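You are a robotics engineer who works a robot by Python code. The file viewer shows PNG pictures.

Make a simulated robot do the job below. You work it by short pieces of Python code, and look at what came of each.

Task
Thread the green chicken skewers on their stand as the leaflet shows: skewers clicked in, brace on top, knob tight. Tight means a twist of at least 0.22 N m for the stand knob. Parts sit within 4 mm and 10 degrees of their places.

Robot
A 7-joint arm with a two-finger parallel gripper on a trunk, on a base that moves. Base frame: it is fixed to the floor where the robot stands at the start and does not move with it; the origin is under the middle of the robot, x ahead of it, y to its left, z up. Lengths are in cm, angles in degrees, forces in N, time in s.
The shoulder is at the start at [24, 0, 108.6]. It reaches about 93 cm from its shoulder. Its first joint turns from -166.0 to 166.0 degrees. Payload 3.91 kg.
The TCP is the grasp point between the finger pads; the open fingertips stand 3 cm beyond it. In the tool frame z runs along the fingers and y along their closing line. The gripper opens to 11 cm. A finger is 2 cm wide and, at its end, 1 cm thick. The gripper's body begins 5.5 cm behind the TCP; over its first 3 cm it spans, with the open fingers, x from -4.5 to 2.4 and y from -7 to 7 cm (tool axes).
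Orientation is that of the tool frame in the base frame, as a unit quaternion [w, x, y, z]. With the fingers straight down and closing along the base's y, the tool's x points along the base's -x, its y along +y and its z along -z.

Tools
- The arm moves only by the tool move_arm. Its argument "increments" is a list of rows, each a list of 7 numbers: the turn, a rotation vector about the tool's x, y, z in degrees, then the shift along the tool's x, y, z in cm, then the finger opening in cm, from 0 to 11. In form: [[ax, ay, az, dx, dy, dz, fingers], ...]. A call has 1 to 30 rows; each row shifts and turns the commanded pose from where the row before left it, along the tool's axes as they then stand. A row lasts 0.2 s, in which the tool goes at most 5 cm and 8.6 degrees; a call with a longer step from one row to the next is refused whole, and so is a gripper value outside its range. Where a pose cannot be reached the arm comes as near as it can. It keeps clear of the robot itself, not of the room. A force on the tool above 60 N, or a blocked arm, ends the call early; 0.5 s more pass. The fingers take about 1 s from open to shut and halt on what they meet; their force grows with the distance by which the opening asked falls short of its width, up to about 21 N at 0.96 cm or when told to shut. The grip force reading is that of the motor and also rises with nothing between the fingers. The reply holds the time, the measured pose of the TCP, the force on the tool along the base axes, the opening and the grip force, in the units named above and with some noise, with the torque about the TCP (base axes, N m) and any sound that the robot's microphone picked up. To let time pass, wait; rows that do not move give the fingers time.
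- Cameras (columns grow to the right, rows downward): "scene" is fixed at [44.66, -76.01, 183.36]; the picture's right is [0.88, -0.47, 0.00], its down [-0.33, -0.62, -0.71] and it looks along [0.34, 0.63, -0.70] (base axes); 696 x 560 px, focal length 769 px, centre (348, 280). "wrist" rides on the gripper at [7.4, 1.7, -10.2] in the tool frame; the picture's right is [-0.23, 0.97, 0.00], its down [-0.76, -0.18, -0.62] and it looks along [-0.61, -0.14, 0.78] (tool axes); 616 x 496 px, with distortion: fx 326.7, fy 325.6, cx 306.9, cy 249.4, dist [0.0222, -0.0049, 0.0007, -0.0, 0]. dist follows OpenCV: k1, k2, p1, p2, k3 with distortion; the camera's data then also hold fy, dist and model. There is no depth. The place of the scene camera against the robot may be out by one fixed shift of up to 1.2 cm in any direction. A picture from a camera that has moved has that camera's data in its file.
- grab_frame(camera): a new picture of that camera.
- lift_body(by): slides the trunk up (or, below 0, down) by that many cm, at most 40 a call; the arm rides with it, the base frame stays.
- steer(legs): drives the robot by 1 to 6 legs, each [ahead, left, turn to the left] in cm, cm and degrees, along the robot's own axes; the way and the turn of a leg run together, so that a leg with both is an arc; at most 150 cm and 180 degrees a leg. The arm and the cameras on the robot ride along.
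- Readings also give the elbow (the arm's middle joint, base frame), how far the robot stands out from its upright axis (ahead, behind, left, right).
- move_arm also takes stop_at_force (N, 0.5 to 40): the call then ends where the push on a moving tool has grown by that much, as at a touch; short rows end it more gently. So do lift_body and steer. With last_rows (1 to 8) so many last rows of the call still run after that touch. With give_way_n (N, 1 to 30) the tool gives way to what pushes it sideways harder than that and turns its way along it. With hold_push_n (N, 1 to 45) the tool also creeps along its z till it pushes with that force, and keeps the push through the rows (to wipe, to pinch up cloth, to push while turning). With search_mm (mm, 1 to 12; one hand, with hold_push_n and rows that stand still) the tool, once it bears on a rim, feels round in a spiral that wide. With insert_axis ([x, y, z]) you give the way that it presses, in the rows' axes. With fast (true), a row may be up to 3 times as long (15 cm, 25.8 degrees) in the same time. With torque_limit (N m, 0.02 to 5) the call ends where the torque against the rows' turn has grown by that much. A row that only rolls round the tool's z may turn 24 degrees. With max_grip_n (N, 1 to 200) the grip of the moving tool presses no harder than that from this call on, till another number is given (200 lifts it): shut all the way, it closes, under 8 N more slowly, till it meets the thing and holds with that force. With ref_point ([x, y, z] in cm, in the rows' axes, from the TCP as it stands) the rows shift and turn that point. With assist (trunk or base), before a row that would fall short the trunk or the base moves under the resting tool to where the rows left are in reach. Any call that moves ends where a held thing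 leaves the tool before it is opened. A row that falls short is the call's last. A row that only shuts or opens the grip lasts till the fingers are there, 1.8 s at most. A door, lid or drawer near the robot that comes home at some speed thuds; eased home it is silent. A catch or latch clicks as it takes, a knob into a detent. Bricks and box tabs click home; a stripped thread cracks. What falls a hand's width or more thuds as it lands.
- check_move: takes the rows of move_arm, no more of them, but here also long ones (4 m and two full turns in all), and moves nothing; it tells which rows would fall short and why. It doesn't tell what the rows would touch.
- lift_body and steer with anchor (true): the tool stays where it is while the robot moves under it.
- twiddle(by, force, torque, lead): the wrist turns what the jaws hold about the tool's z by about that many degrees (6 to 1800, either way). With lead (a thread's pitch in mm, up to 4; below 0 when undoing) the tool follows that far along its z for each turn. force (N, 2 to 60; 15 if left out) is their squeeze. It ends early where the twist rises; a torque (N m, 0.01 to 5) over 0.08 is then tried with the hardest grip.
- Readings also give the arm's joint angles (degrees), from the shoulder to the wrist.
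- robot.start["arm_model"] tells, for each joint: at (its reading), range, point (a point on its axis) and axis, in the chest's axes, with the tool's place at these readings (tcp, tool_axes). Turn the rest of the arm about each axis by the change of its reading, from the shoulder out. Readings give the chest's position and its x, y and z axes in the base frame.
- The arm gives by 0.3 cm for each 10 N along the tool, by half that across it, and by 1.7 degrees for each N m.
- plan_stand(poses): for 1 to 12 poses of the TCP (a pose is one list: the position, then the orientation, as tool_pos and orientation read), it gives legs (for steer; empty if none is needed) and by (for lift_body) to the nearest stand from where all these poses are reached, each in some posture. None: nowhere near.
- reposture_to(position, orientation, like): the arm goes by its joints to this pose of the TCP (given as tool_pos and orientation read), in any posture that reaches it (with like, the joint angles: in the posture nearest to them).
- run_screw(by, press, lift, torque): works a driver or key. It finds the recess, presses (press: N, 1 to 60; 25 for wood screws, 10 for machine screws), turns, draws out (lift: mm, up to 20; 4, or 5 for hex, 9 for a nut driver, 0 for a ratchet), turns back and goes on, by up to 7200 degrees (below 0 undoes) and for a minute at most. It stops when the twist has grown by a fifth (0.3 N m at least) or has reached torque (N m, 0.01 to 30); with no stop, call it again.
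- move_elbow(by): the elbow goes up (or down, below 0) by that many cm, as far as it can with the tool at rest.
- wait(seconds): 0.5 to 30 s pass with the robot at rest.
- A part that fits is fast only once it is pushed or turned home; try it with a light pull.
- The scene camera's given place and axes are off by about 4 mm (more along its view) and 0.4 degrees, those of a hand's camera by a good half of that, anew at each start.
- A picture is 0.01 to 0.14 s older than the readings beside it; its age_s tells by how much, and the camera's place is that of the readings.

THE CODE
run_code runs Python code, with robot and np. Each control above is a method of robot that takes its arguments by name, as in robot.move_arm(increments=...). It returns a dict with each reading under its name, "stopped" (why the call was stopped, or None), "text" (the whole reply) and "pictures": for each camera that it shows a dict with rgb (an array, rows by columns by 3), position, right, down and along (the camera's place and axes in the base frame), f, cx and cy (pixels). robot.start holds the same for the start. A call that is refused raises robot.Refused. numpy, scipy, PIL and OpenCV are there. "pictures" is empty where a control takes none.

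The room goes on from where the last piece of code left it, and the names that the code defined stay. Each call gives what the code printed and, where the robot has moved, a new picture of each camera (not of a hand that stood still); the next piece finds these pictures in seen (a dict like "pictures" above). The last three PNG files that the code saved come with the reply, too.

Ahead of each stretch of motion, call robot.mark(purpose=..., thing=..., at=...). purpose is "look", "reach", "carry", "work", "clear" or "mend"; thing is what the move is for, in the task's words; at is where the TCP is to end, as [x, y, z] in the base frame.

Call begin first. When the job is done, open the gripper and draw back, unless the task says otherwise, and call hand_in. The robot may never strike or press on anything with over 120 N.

Request:
begin()

```text
The code runs in /workdir/runs/start0.
time: 0.0
tool_pos: [46.77, -20.41, 108.37]
orientation: [0.0, 0.0, 1.0, -0.001]
force: [-0.3, 0.0, -0.3]
wrist_torque: [0.01, 0.0, -0.02]
grip_width: 10.95
finger_force: 0.0
joint angles: [-32.5, 112.7, 62.2, 130.3, 54.9, 94.4, 75.1]
elbow: [53.21, 14.82, 124.17]
trunk travel left (down, up): [-60.1, 8.1]
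robot x, y, heading: [0.23, 0.17, 0.2]
stands out: [60.5, 34.0, 34.0, 34.0]
chest position: [14.0, 0.04, 108.6]
chest axes: [[1.0, 0.0, 0.0], [0.0, 1.0, 0.0], [0.0, 0.0, 1.0]]
at 0 s; pictures: scene, wrist
```

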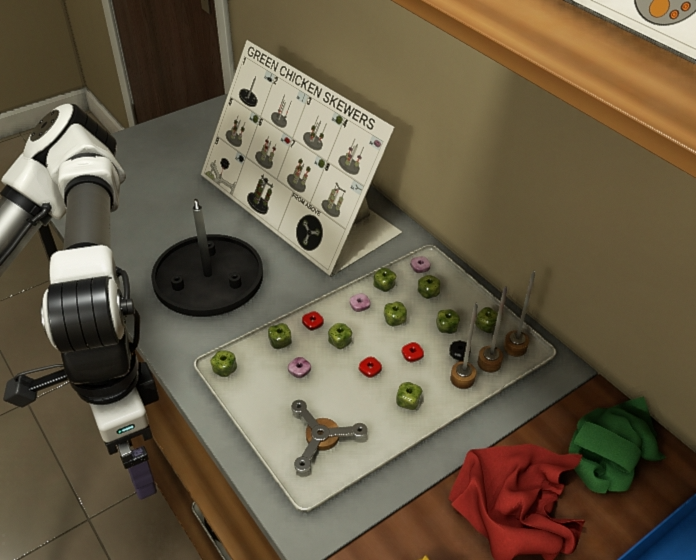

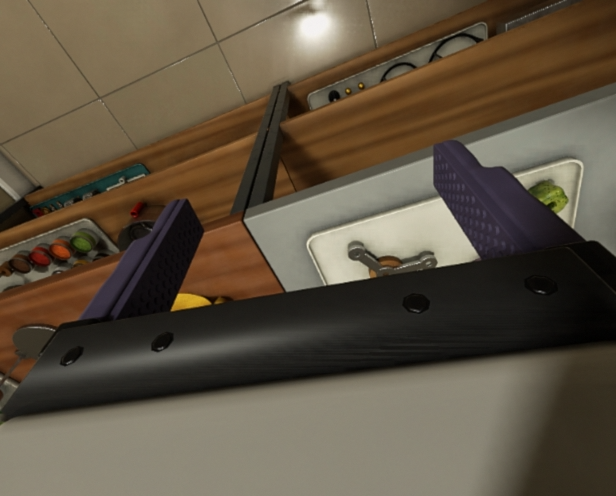

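```python
import numpy as np, cv2, os
from PIL import Image
print(robot.start.keys())
for k,v in robot.start.items():
    if k not in('pictures',): print(k, v)
for c,p in robot.start['pictures'].items():
    print(c,{k:v for k,v in p.items() if k!='rgb'})
S0=robot.start['pictures']['scene']
def crop(p,x0,y0,x1,y1,s,name):
    im=Image.fromarray(p['rgb'][y0:y1,x0:x1]).resize((int((x1-x0)*s),int((y1-y0)*s)),Image.BICUBIC); im.save(name); return im
crop(S0,190,30,410,290,4.5,'leaf.png')
crop(S0,180,230,570,520,3,'tray.png')
crop(S0,140,180,280,330,6,'stand.png')
```

```text
dict_keys(['stopped', 'text', 'time', 'tool_pos', 'orientation', 'force', 'wrist_torque', 'grip_width', 'finger_force', 'joint angles', 'elbow', 'trunk travel left (down, up)', 'robot x, y, heading', 'stands out', 'chest position', 'chest axes', 'pictures', 'arm_model'])
stopped None
text time: 0.0
tool_pos: [46.77, -20.41, 108.37]
orientation: [0.0, 0.0, 1.0, -0.001]
force: [-0.3, 0.0, -0.3]
wrist_torque: [0.01, 0.0, -0.02]
grip_width: 10.95
finger_force: 0.0
joint angles: [-32.5, 112.7, 62.2, 130.3, 54.9, 94.4, 75.1]
elbow: [53.21, 14.82, 124.17]
trunk travel left (down, up): [-60.1, 8.1]
robot x, y, heading: [0.23, 0.17, 0.2]
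stands out: [60.5, 34.0, 34.0, 34.0]
chest position: [14.0, 0.04, 108.6]
chest axes: [[1.0, 0.0, 0.0], [0.0, 1.0, 0.0], [0.0, 0.0, 1.0]]
time 0.0
tool_pos [46.77, -20.41, 108.37]
orientation [0.0, 0.0, 1.0, -0.001]
force [-0.3, 0.0, -0.3]
wrist_torque [0.01, 0.0, -0.02]
grip_width 10.95
finger_force 0.0
joint angles [-32.5, 112.7, 62.2, 130.3, 54.9, 94.4, 75.1]
elbow [53.21, 14.82, 124.17]
trunk travel left (down, up) [-60.1, 8.1]
robot x, y, heading [0.23, 0.17, 0.2]
stands out [60.5, 34.0, 34.0, 34.0]
chest position [14.0, 0.04, 108.6]
chest axes [[1.0, 0.0, 0.0], [0.0, 1.0, 0.0], [0.0, 0.0, 1.0]]
arm_model {'at': [-32.49, 112.74, 62.23, 130.32, 54.94, 94.44, 75.08], 'range': [[-164.0, 164.0], [-66.0, 124.0], [-147.0, 147.0], [2.0, 147.0], [-164.0, 164.0], [-115.0, 115.0], [-172.0, 172.0]], 'point': [[10.0, 0.0, 10.0], [10.0, 0.0, 0.0], [18.4, 5.35, 4.17], [39.15, 14.86, 15.43], [39.02, 3.17, 18.34], [32.73, -20.41, 20.24], [32.73, -20.41, 13.24]], 'axis': [[0.0, 0.0, -1.0], [0.5372, -0.8435, 0.0], [0.7779, 0.4954, 0.3865], [0.5387, -0.2092, -0.8161], [-0.2568, -0.9634, 0.0774], [0.9663, -0.2576, 0.0], [0.0, 0.0, -1.0]], 'slides': [False, False, False, False, False, False, False], 'tcp': [32.73, -20.41, -0.26], 'tool_axes': [[-1.0, 0.0001, 0.0], [0.0001, 1.0, 0.0], [0.0, 0.0, -1.0]]}
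scene {'position': array([ 44.66, -76.01, 183.36]), 'right': array([ 0.8802, -0.4746,  0.    ]), 'down': array([-0.332 , -0.6158, -0.7146]), 'along': array([ 0.3392,  0.6289, -0.6996]), 'f': 769.3, 'cx': 348.0, 'cy': 280.0, 'age_s': 0.094}
wrist {'position': array([ 39.29, -18.68, 118.56]), 'right': array([ 2.261e-01,  9.741e-01, -3.000e-04]), 'down': array([ 0.7624, -0.1767,  0.6225]), 'along': array([ 0.6063, -0.141 , -0.7827]), 'f': 326.7, 'cx': 306.9, 'cy': 249.4, 'fy': 325.6, 'dist': array([ 0.0222, -0.0049,  0.0007, -0.    ,  0.    ]), 'model': 'radial', 'age_s': 0.08}
at 0 s; pictures: leaf.png, tray.png, stand.png
```

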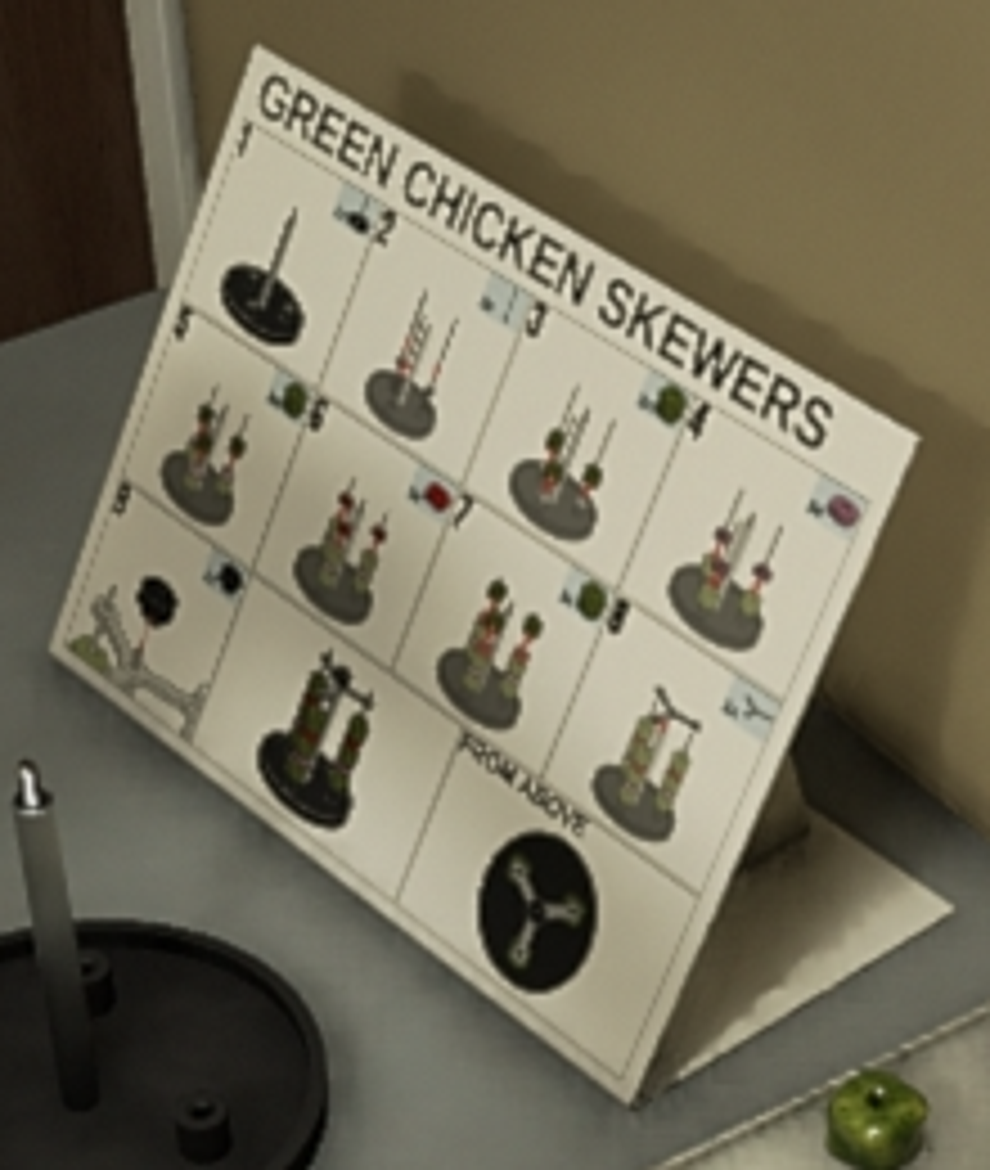

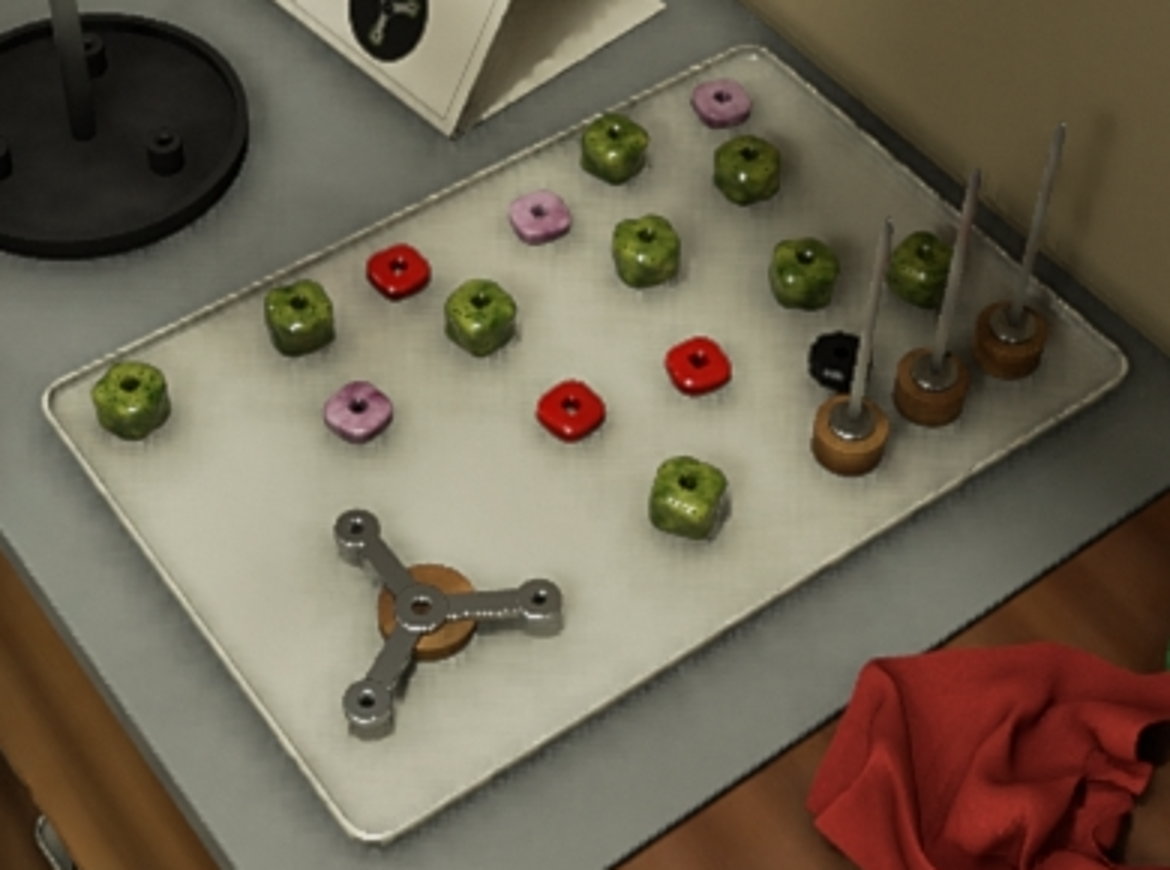

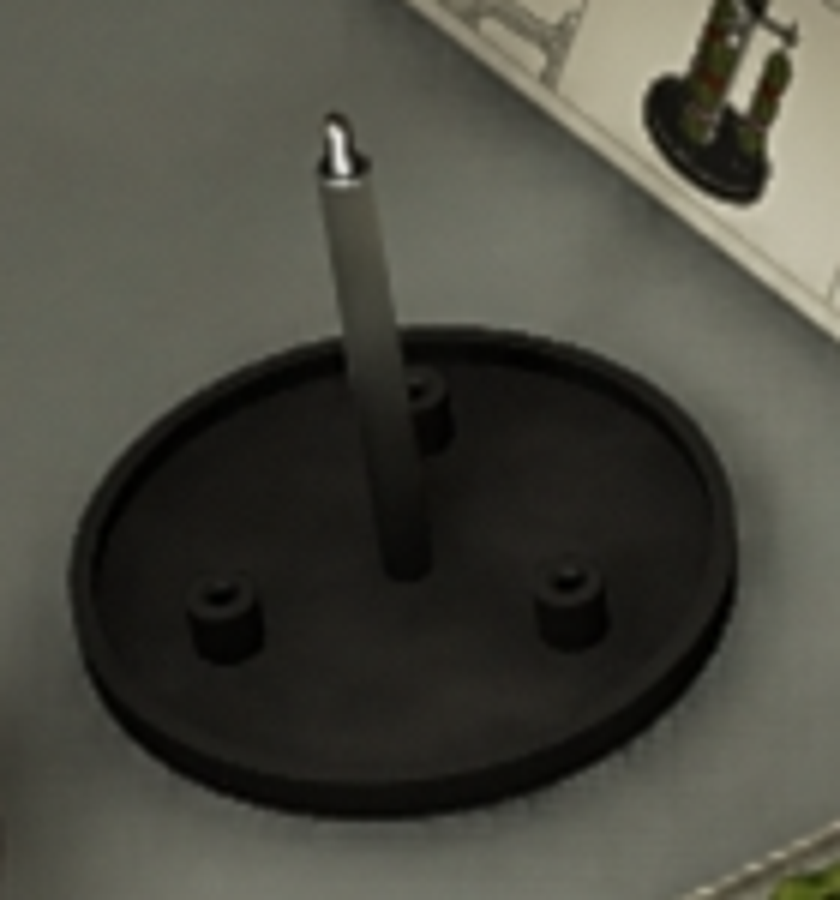

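```python
def avg(cam,n=8):
    fr=[robot.grab_frame(camera=cam) for i in range(n)]
    ps=[f['pictures'][cam] for f in fr]
    p=dict(ps[-1]); p['rgbf']=np.mean([q['rgb'].astype(float) for q in ps],0); p['rgb']=np.clip(p['rgbf']+.5,0,255).astype(np.uint8)
    p['time']=fr[-1].get('time')
    return p
r=robot.grab_frame(camera='scene'); print(r.keys(), r['text'])
S=avg('scene',16)
print(S['time'])
src=np.float32([[247,40],[394.5,127],[331,275.5],[201,174.5]])
dst=np.float32([[0,0],[1300,0],[1300,1100],[0,1100]])
H=cv2.getPerspectiveTransform(src,dst)
w=cv2.warpPerspective(S['rgb'],H,(1300,1100),flags=cv2.INTER_CUBIC)
Image.fromarray(w).save('leaf.png')
g=dict(S); g['rgb']=(255*(S['rgbf']/255)**0.55).astype(np.uint8)
crop(g,140,180,280,330,7,'stand.png')
crop(g,430,255,560,405,7,'skew.png')
```

```text
dict_keys(['stopped', 'text', 'taken', 'pictures']) taken
None
at 0 s; pictures: leaf.png, stand.png, skew.png
```

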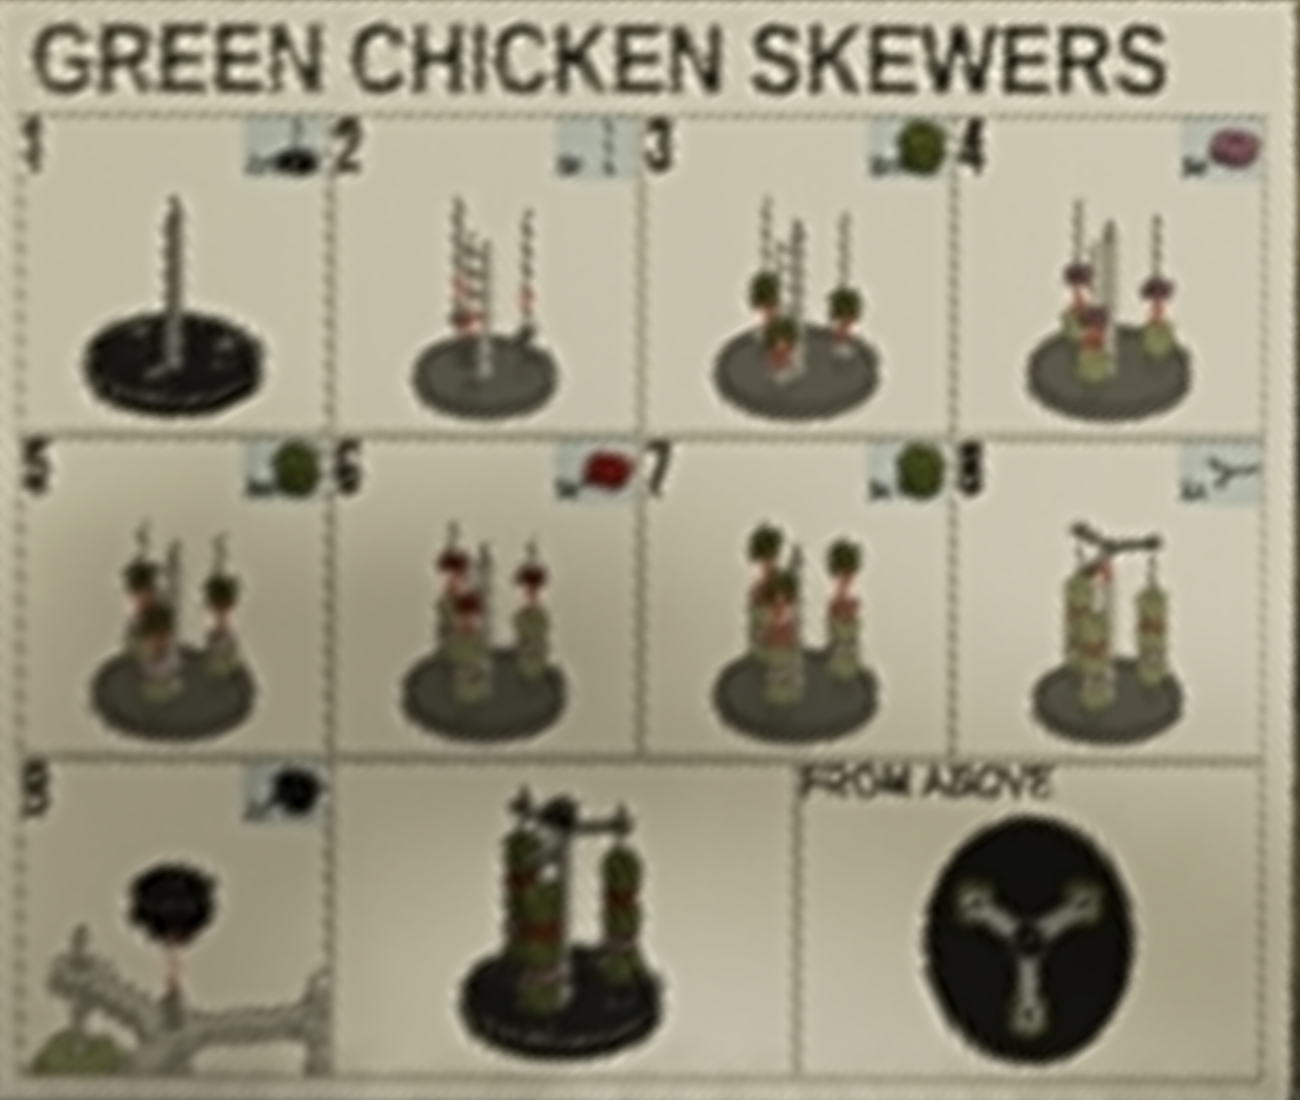

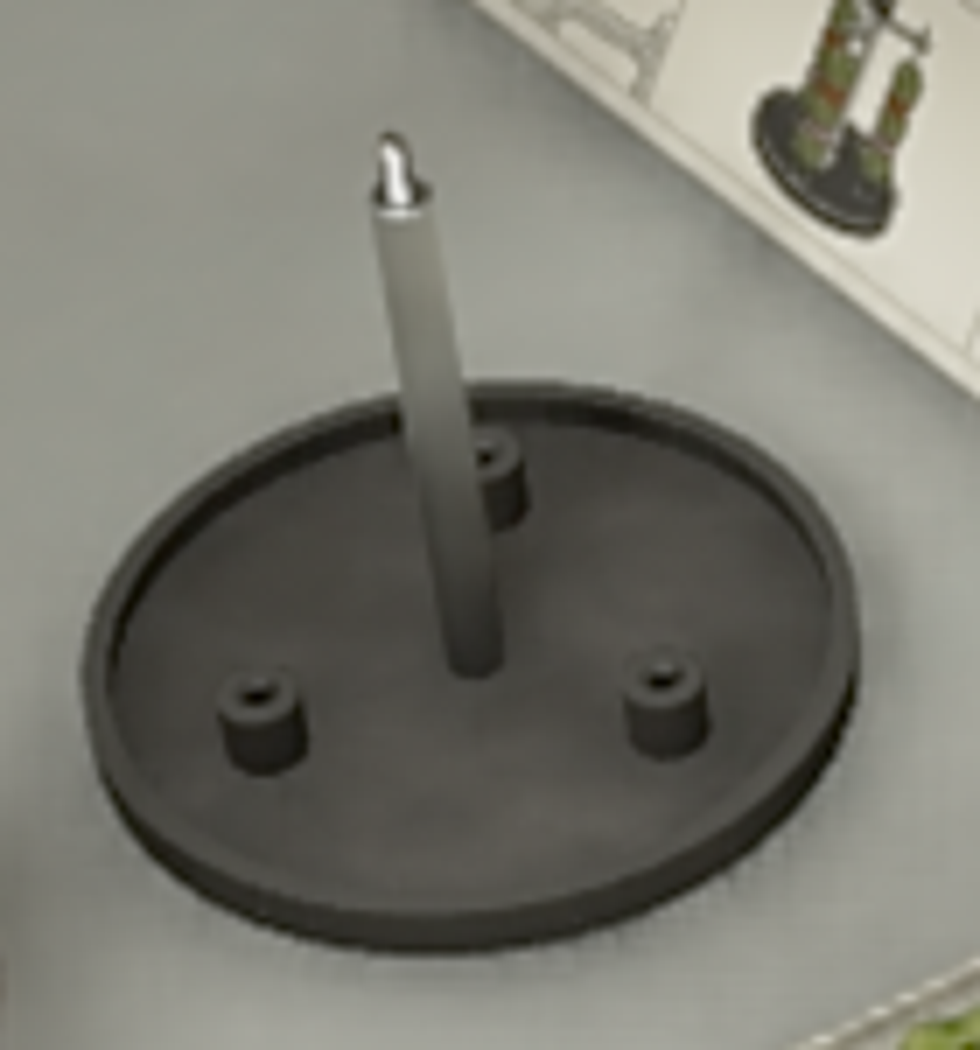

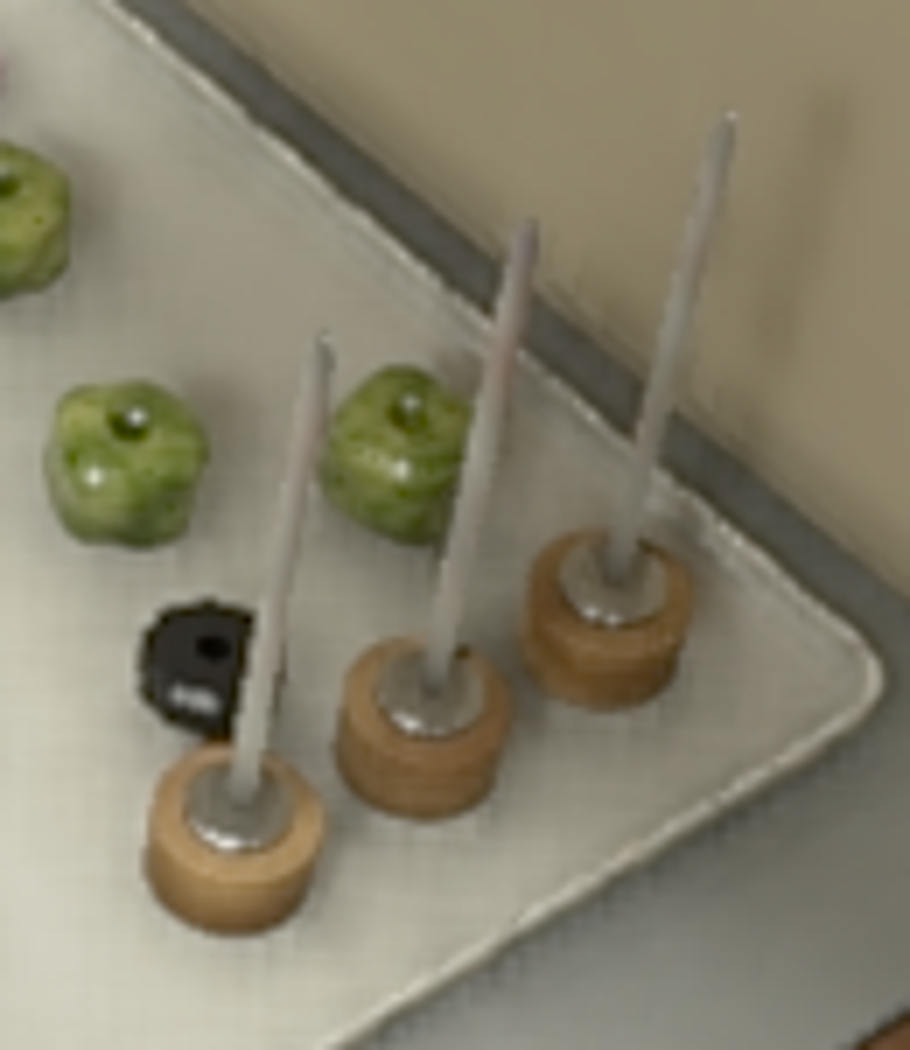

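```python
from scipy.spatial.transform import Rotation as Rot
W0=avg('wrist',8)
def ray(p,u,v):
    if 'dist' in p:
        K=np.array([[p['f'],0,p['cx']],[0,p['fy'],p['cy']],[0,0,1]])
        x,y=cv2.undistortPoints(np.array([[[u,v]]],float),K,np.array(p['dist']))[0,0]
    else:
        x=(u-p['cx'])/p['f']; y=(v-p['cy'])/p['f']
    d=x*np.array(p['right'])+y*np.array(p['down'])+np.array(p['along'])
    return np.array(p['position'],float), d/np.linalg.norm(d)
def proj(p,X):
    X=np.atleast_2d(np.array(X,float))-np.array(p['position'])
    x=X@p['right']/(X@p['along']); y=X@p['down']/(X@p['along'])
    if 'dist' in p:
        k1,k2,p1,p2,k3=p['dist']; r2=x*x+y*y; k=1+k1*r2+k2*r2*r2+k3*r2**3
        xd=x*k+2*p1*x*y+p2*(r2+2*x*x); yd=y*k+p1*(r2+2*y*y)+2*p2*x*y
        return np.c_[p['f']*xd+p['cx'],p['fy']*yd+p['cy']].squeeze()
    return np.c_[p['f']*x+p['cx'],p['f']*y+p['cy']].squeeze()
def onz(p,u,v,z):
    o,d=ray(p,u,v); return o+d*(z-o[2])/d[2]
def tri(obs):
    A=np.zeros((3,3)); b=np.zeros(3); R=[]
    for p,u,v in obs:
        o,d=ray(p,u,v); M=np.eye(3)-np.outer(d,d); A+=M; b+=M@o; R.append((o,M))
    X=np.linalg.solve(A,b)
    return X,[round(float(np.linalg.norm(M@(X-o))),3) for o,M in R]
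crop(W0,290,130,616,310,4,'w.png')
crop(S,270,385,390,520,8,'brace.png')
np.set_printoptions(precision=3,suppress=True)
```

```text
at 0 s; pictures: w.png, brace.png
```

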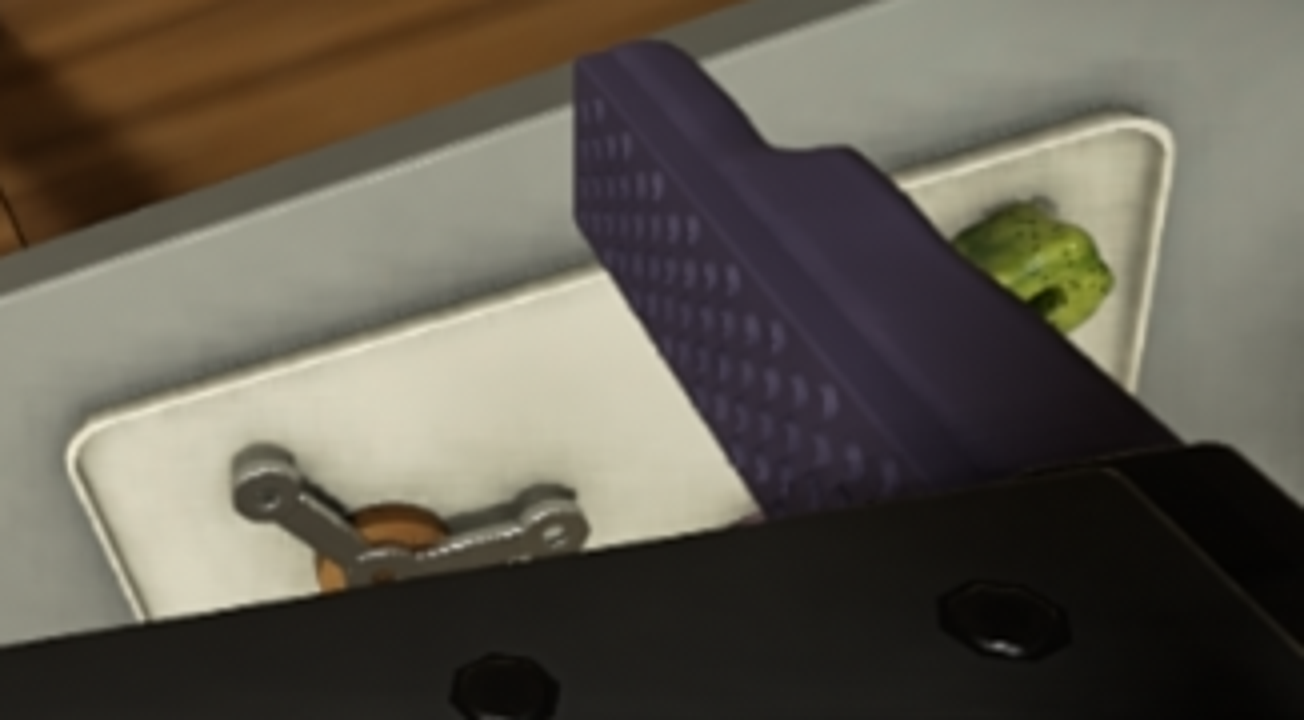

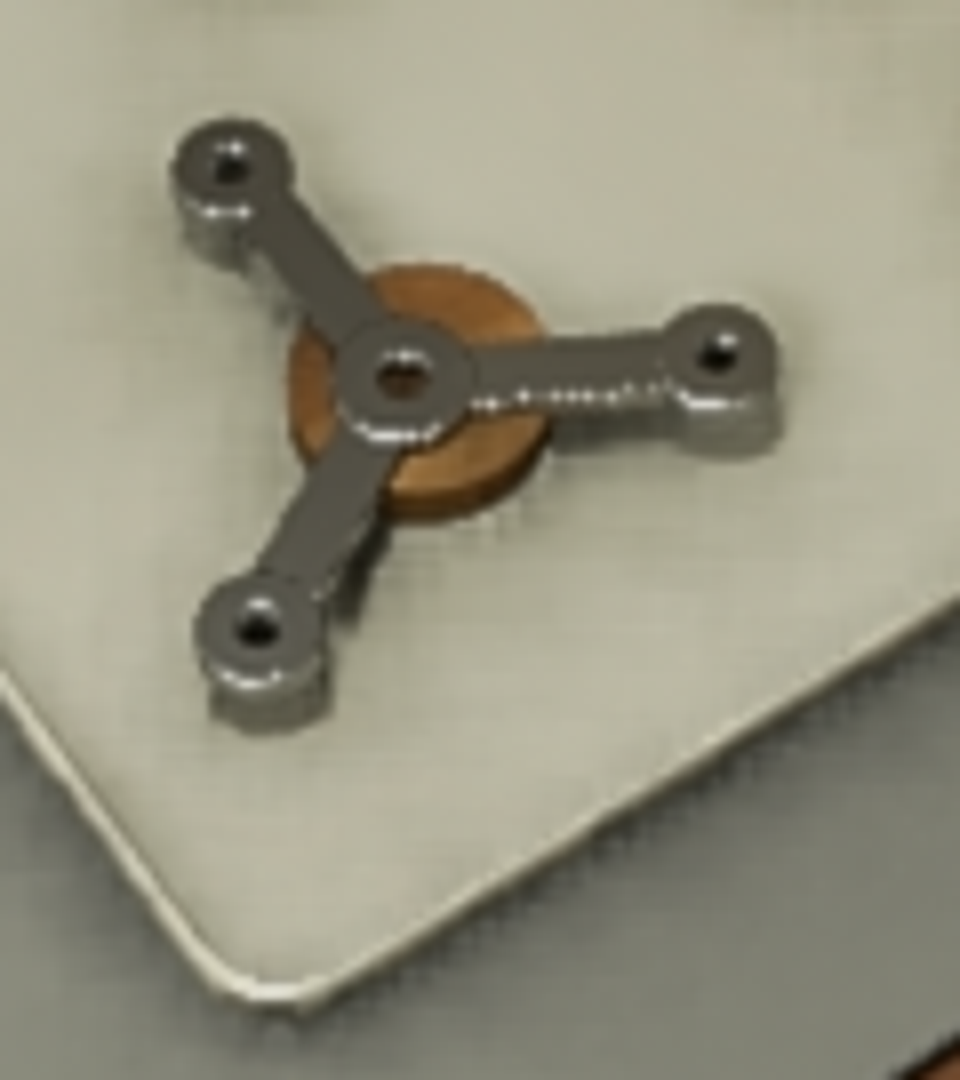

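```python
def c2(x0,y0,s): return lambda X,Y:(x0+X/s,y0+Y/s)
cw=c2(290,130,4); cb=c2(270,385,8)
print(tri([(W0,*cw(265,496)),(S,*cb(257,628))]))
print(tri([(W0,*cw(556,530)),(S,*cb(230,165))]))
print(tri([(W0,*cw(76,445)),(S,*cb(275,995))]))
ct=c2(180,230,3)
print(tri([(W0,*cw(1160,128)),(S,*ct(47,398))]))
print(tri([(W0,*cw(1047,303)),(S,*ct(130,384))]))
```

```text
(array([ 68.014, -18.373,  84.715]), [0.242, 0.242])
(array([72.167, -8.671, 84.383]), [0.371, 0.371])
(array([ 65.406, -24.364,  83.335]), [0.137, 0.137])
(array([61.14 ,  7.759, 83.791]), [0.349, 0.349])
(array([65.129,  4.812, 85.689]), [0.445, 0.445])
at 0 s; pictures: none, as the robot has not moved
```

```python
zt=83.0
cs=c2(140,180,7); ck=c2(430,255,7)
P={}
for n,(X,Y) in dict(g1=(130,384),g2=(298,303),g3=(479,301),g4=(615,134),g5=(646,236),g6=(747,156),g7=(805,259),g8=(921,254),g9=(688,482)).items():
    P[n]=onz(S,*ct(X,Y),zt+2.7)
for n,(X,Y) in dict(o1=(358,405),o2=(539,211),o3=(722,97),r1=(398,265),r2=(571,404),r3=(699,360)).items():
    P[n]=onz(S,*ct(X,Y),zt+1.1)
P['knob']=onz(S,*ck(211,648),zt+1.8)
for n,(X,Y) in dict(b0=(403,375),b1=(230,165),b2=(718,354),b3=(257,628)).items(): P[n]=onz(S,*cb(X,Y),84.5)
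for n,(X,Y) in dict(s1=(240,803),s2=(432,690),s3=(615,578)).items(): P[n]=onz(S,*ck(X,Y),zt+2.8)
for n,(X,Y) in dict(h1=(258,696),h2=(662,678),h3=(485,456)).items(): P[n]=onz(S,*cs(X,Y),zt+2.0)
P['post']=onz(S,*cs(475,658),zt+0.5)
for k,v in P.items(): print(k,v)
def height(p,u,v,xy):
    o,d=ray(p,u,v); t=((np.array(xy[:2])-o[:2])@d[:2])/(d[:2]@d[:2]); X=o+t*d; return X
for n,(X,Y) in dict(s1=(325,335),s2=(530,218),s3=(730,113)).items(): print(n,height(S,*ck(X,Y),P[n]))
print('post top',height(S,*cs(390,133),P['post']),height(S,*cs(402,197),P['post']))
print('leaflet', onz(S,331,275.5,zt-.3), onz(S,201,174.5,zt-.3), onz(S,402,231,zt-.3))
print('tray',[onz(S,*ct(*q),83.5) for q in [(47,398),(750,46),(1128,368),(372,842)]])
print('wall', onz(S,560,335,zt-.3),onz(S,400,207,zt-.3))
print('rim',[onz(S,*cs(*q),zt+1.2) for q in [(85,680),(858,620),(430,915),(520,382)]])
for a,b in [('b0','b1'),('b0','b2'),('b0','b3'),('post','h1'),('post','h2'),('post','h3'),('h1','h2'),('h2','h3'),('h1','h3')]: print(a,b,np.linalg.norm((P[a]-P[b])[:2]))
```

```text
g1 [65.266  5.373 85.7  ]
g2 [75.858  6.414 85.7  ]
g3 [84.954  1.682 85.7  ]
g4 [98.623  9.798 85.7  ]
g5 [95.893  1.549 85.7  ]
g6 [104.668   4.368  85.7  ]
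g7 [103.031  -4.376  85.7  ]
g8 [109.154  -7.229  85.7  ]
g9 [ 88.672 -14.853  85.7  ]
o1 [76.13  -0.677 84.1  ]
o2 [92.153  7.63  84.1  ]
o3 [107.129  10.904  84.1  ]
r1 [82.764  7.698 84.1  ]
r2 [86.521 -6.199 84.1  ]
r3 [94.426 -6.848 84.1  ]
knob [101.33  -10.642  84.8  ]
b0 [ 73.124 -14.346  84.5  ]
b1 [72.35  -8.344 84.5  ]
b2 [ 78.654 -16.784  84.5  ]
b3 [ 68.24  -18.025  84.5  ]
s1 [ 98.682 -15.532  85.8  ]
s2 [104.608 -14.859  85.8  ]
s3 [110.561 -14.082  85.8  ]
h1 [64.869 27.397 85.   ]
h2 [74.418 23.015 85.   ]
h3 [73.485 33.429 85.   ]
post [70.767 27.61  83.5  ]
s1 [ 98.785 -15.624 101.444]
s2 [104.648 -14.898 101.522]
s3 [110.653 -14.181 101.323]
post top [ 70.948  27.564 101.262] [70.965 27.56  99.254]
leaflet [91.224 17.061 82.7  ] [80.891 58.522 82.7  ] [109.624  21.684  82.7  ]
tray [array([61.282,  8.456, 83.5  ]), array([111.69 ,  14.672,  83.5  ]), array([115.715, -18.417,  83.5  ]), array([ 65.346, -24.499,  83.5  ])]
wall [119.486 -15.122  82.7  ] [113.202  28.388  82.7  ]
rim [array([61.213, 30.985, 84.2  ]), array([80.121, 23.404, 84.2  ]), array([66.21 , 18.602, 84.2  ]), array([75.704, 36.779, 84.2  ])]
b0 b1 6.0521750669497045
b0 b2 6.043121016326836
b0 b3 6.115023864459935
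post h1 5.901645271094568
post h2 5.8689628848248425
post h3 6.422549291401118
h1 h2 10.506271089984812
h2 h3 10.455920426465026
h1 h3 10.517503199665656
at 0 s; pictures: none, as the robot has not moved
```

```python
g=dict(S); g['rgb']=(255*(S['rgbf']/255)**0.7).astype(np.uint8)
crop(g,0,230,330,560,3.5,'a.png')
crop(W0,0,0,616,330,2.2,'b.png')
for q in [(245,211),(400,160),(616,84)]: print(onz(W0,*q,82.7))
for q in [(160,385),(225,470),(293,557)]: print(onz(S,*q,82.7))
qd=[0,0,1,0]
poses=[[110.6,-14.1,97]+qd,[110.6,-14.1,102]+qd,[107.1,10.9,86.2]+qd,[109.2,-7.2,86.5]+qd,[65.3,5.4,86.5]+qd,[65.3,5.4,100]+qd,[73.5,33.4,104]+qd,[64.9,27.4,97]+qd,[73,-14,86.5]+qd]
print(robot.plan_stand(poses=poses))
```

```text
[ 59.132 -31.439  82.7  ]
[ 56.66  -11.752  82.7  ]
[53.561  9.268 82.7  ]
[54.609  7.438 82.7  ]
[ 58.042 -12.507  82.7  ]
[ 61.147 -29.609  82.7  ]
{'stopped': None, 'text': 'legs: [[22.5, -22.5, 0.0], [0.0, 0.0, 15.0]]\nby: 0.0', 'legs': [[22.5, -22.5, 0.0], [0.0, 0.0, 15.0]], 'by': 0.0, 'pictures': {}}
at 0 s; pictures: scene, wrist, a.png, b.png
```

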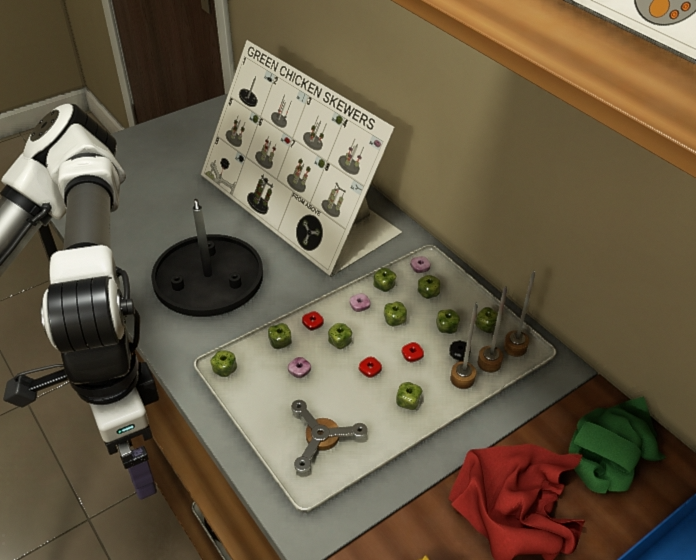

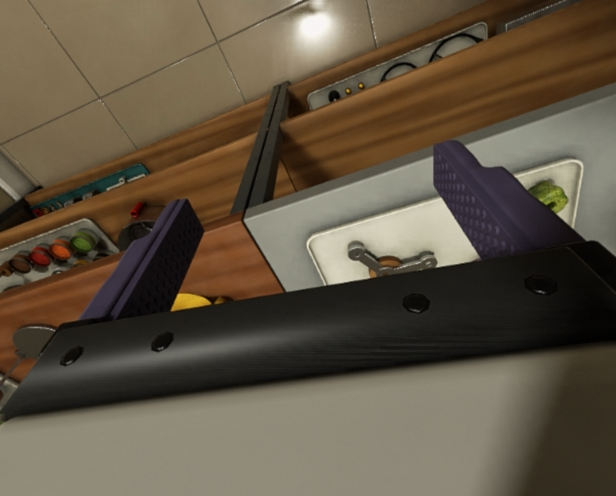

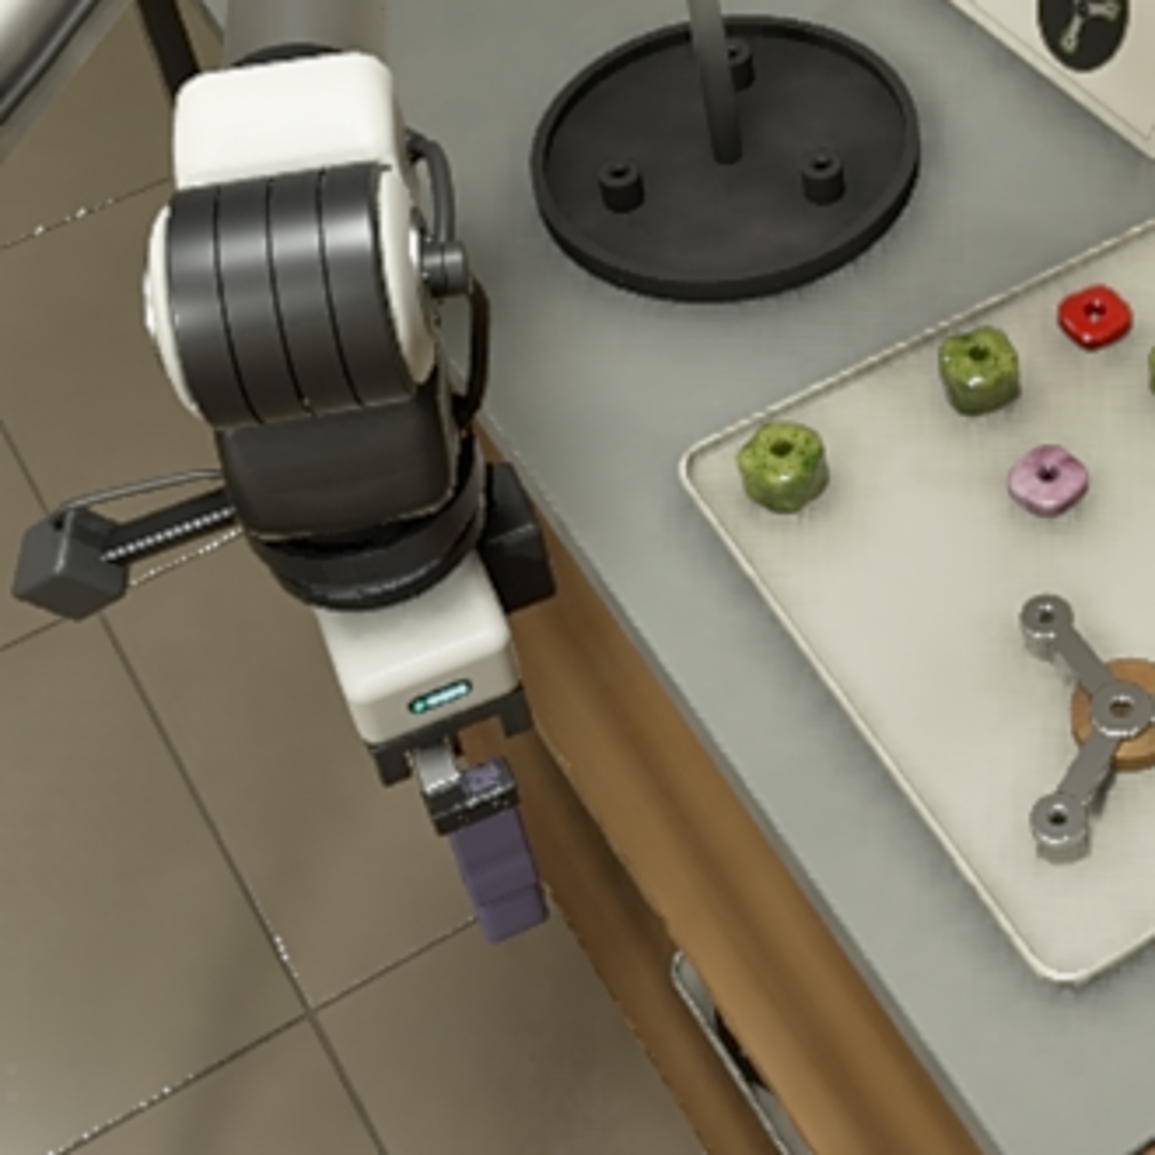

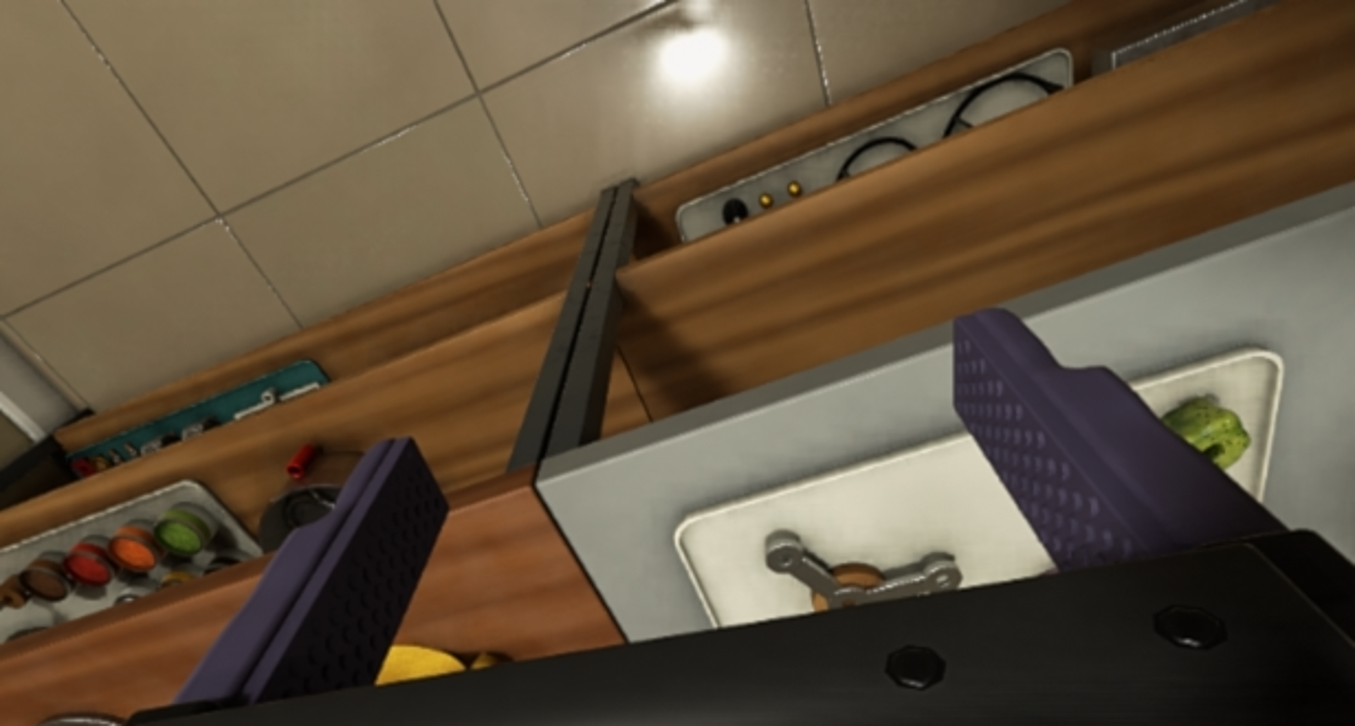

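```python
from scipy.optimize import least_squares
AM=robot.start['arm_model']
def fk(q,allpts=False):
    T=np.eye(4); pts=[]
    for i in range(7):
        a=np.array(AM['axis'][i]); a=a/np.linalg.norm(a); p=np.array(AM['point'][i])
        pts.append(T[:3,:3]@p+T[:3,3])
        R=Rot.from_rotvec(a*np.radians(q[i]-AM['at'][i])).as_matrix()
        M=np.eye(4); M[:3,:3]=R; M[:3,3]=p-R@p; T=T@M
    pos=T[:3,:3]@np.array(AM['tcp'])+T[:3,3]; R=T[:3,:3]@np.array(AM['tool_axes']).T
    return (pos,R,pts) if allpts else (pos,R)
for q4 in (2,10,20,30,40,147):
    q=list(AM['at']); q[3]=q4; p,R,pts=fk(q,True); print(q4,np.linalg.norm(pts[5]-pts[1]))
def Rdown(yaw): return Rot.from_euler('z',yaw,degrees=True).as_matrix()@np.diag([-1.,1,-1])
lo=np.array(AM['range'])[:,0]; hi=np.array(AM['range'])[:,1]
def ik(pos,R,base,q0,cz=108.6):
    Rb=Rot.from_euler('z',base[2],degrees=True).as_matrix(); c=np.array([base[0],base[1],cz])+Rb@[14,0,0]
    pl=Rb.T@(np.array(pos)-c); Rl=Rb.T@R
    def f(q):
        p,Rq=fk(q); return np.r_[p-pl,20*Rot.from_matrix(Rq@Rl.T).as_rotvec(),0.002*(q-q0)]
    s=least_squares(f,np.clip(q0,lo+.1,hi-.1),bounds=(lo,hi)); p,Rq,pts=fk(s.x,True)
    return s.x,np.linalg.norm(s.fun[:6]),c+Rb@pts[3]
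for base in [(19.5,-14,8),(20,-18,8),(18.5,-8,0)]:
    print(base); q=np.array(AM['at'])
    for p in poses:
        q,e,el=ik(p[:3],Rdown(8),base,q); print(p[:3],q.round(0),round(e,2),el.round(0))
print(proj(S,W0['position']),proj(S,[[46.77,-20.41-6,105.4],[46.77,-20.41,128.9]]))
```

```text
2 72.11340520452764
10 72.34185589485601
20 72.13183041499236
30 71.37283815438829
40 70.07065550253978
147 27.210021632130946
(19.5, -14, 8)
[110.6, -14.1, 97] [-15.  99.  91.  51.  82.  95. 144.] 0.0 [ 77.  -0. 114.]
[110.6, -14.1, 102] [-13. 103.  90.  47.  81.  99. 145.] 0.0 [ 77.  -1. 117.]
[107.1, 10.9, 86.2] [-37.  91.  95.  54.  86.  86. 164.] 0.0 [ 71.  13. 109.]
[109.2, -7.2, 86.5] [-25.  91.  95.  59.  86.  86. 145.] 0.0 [ 75.   6. 109.]
[65.3, 5.4, 86.5] [-101.   96.   95.  147.   91.   82.  134.] 0.0 [ 35.  24. 112.]
[65.3, 5.4, 100] [-103.  102.   69.  143.   66.   92.  137.] 0.0 [ 34.  23. 118.]
[73.5, 33.4, 104] [-91.  90.  66.  93.  90. 114. 172.] 2.29 [ 41.  25. 110.]
[64.9, 27.4, 97] [-106.   81.   70.  115.   90.  112.  172.] 0.3 [ 32.  23. 104.]
[73, -14, 86.5] [-56.  68.  85. 142. 101. 110.  97.] 0.0 [61. 18. 95.]
(20, -18, 8)
[110.6, -14.1, 97] [-20.  99.  91.  54.  82.  94. 146.] 0.0 [ 77.  -1. 114.]
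[110.6, -14.1, 102] [-18. 103.  90.  50.  80.  99. 147.] 0.0 [ 77.  -2. 117.]
[107.1, 10.9, 86.2] [-39.  91.  95.  50.  86.  86. 169.] 0.0 [ 71.   9. 109.]
[109.2, -7.2, 86.5] [-28.  91.  95.  60.  86.  86. 149.] 0.0 [ 75.   4. 109.]
[65.3, 5.4, 86.5] [-106.   96.   95.  143.   91.   82.  143.] 0.0 [ 32.  20. 112.]
[65.3, 5.4, 100] [-108.  103.   71.  139.   67.   92.  146.] 0.0 [ 32.  18. 118.]
[73.5, 33.4, 104] [-92.  93.  70.  89.  90. 110. 172.] 4.33 [ 41.  21. 112.]
[64.9, 27.4, 97] [-107.   85.   73.  110.   90.  108.  172.] 2.27 [ 32.  19. 107.]
[73, -14, 86.5] [-65.  72.  87. 143.  99. 106. 103.] 0.0 [57. 17. 98.]
(18.5, -8, 0)
[110.6, -14.1, 97] [-18.  99.  92.  46.  82.  95. 144.] 0.0 [ 77.  -0. 114.]
[110.6, -14.1, 102] [-16. 103.  90.  42.  81.  99. 146.] 0.0 [ 77.  -2. 116.]
[107.1, 10.9, 86.2] [-43.  91.  95.  54.  86.  86. 161.] 0.0 [ 71.  14. 109.]
[109.2, -7.2, 86.5] [-29.  91.  95.  57.  86.  86. 144.] 0.0 [ 76.   6. 109.]
[65.3, 5.4, 86.5] [-104.   93.   95.  147.   91.   85.  129.] 0.5 [ 37.  28. 110.]
[65.3, 5.4, 100] [-105.  101.   68.  144.   66.   94.  130.] 0.0 [ 36.  27. 116.]
[73.5, 33.4, 104] [-97.  89.  65.  95.  89. 115. 172.] 0.9 [ 41.  28. 109.]
[64.9, 27.4, 97] [-113.   79.   69.  119.   90.  114.  168.] 0.0 [ 32.  26. 103.]
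[73, -14, 86.5] [-58.  66.  84. 140. 102. 112.  94.] 0.0 [63. 18. 94.]
[ 39.231 403.613] [[155.048 497.718]
 [ 92.231 321.478]]
at 0 s; pictures: none, as the robot has not moved
```

```python
print(W0['position'],robot.start['pictures']['wrist']['position'],W0['right'],W0['down'],W0['along'])
LOG=[]
def q2R(q): return Rot.from_quat([q[1],q[2],q[3],q[0]]).as_matrix()
def R2q(R):
    q=Rot.from_matrix(R).as_quat(); return [q[3],q[0],q[1],q[2]]
def yawof(R): return np.degrees(np.arctan2(-R[1,0],-R[0,0]))
st=dict(robot.start)
def upd(r,show=True):
    global st
    st=r; LOG.append({k:v for k,v in r.items() if k!='pictures'})
    if show:
        R=q2R(r['orientation'])
        print('t',r['time'],'pos',r['tool_pos'],'yaw %.2f'%yawof(R),'zax',R[:,2].round(4),'F',r['force'],'T',r['wrist_torque'],'w',r['grip_width'],r['finger_force'],'\n   q',r['joint angles'],'elb',r['elbow'],'chest z',r['chest position'][2],'stop',r['stopped'])
        known=('time','tool_pos','orientation','force:','wrist_torque','grip_width','finger_force','joint angles','elbow','trunk travel','robot x','stands out','chest')
        for l in r['text'].split('\n'):
            if not l.startswith(known): print('   >>',l)
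    return r
robot.mark(purpose='reach',thing='skewer',at=[98.7,-15.5,97.5])
r=upd(robot.steer(legs=[[18.35,-14.3,8]]))
print(r['text'])
```

```text
[ 39.29 -18.68 118.56] [ 39.29 -18.68 118.56] [ 0.226  0.974 -0.   ] [ 0.762 -0.177  0.623] [ 0.606 -0.141 -0.783]
t 2.1 pos [68.43, -26.72, 108.34] yaw 8.26 zax [ 0.  0. -1.] F [0.1, 0.5, 0.2] T [0.0, 0.03, 0.02] w 10.95 0.1 
   q [-32.5, 112.7, 62.2, 130.3, 54.9, 94.4, 75.1] elb [69.67, 9.07, 124.07] chest z 108.73 stop None
time: 2.1
tool_pos: [68.43, -26.72, 108.34]
orientation: [0.0, -0.072, 0.997, 0.0]
force: [0.1, 0.5, 0.2]
wrist_torque: [0.0, 0.03, 0.02]
grip_width: 10.95
finger_force: 0.1
joint angles: [-32.5, 112.7, 62.2, 130.3, 54.9, 94.4, 75.1]
elbow: [69.67, 9.07, 124.07]
trunk travel left (down, up): [-60.1, 8.1]
robot x, y, heading: [19.3, -13.38, 8.3]
stands out: [60.5, 34.0, 34.0, 34.0]
chest position: [33.08, -11.26, 108.73]
chest axes: [[0.9896, 0.1436, -0.0004], [-0.1436, 0.9896, 0.0001], [0.0004, -0.0001, 1.0]]
at 2 s; pictures: scene, wrist
```

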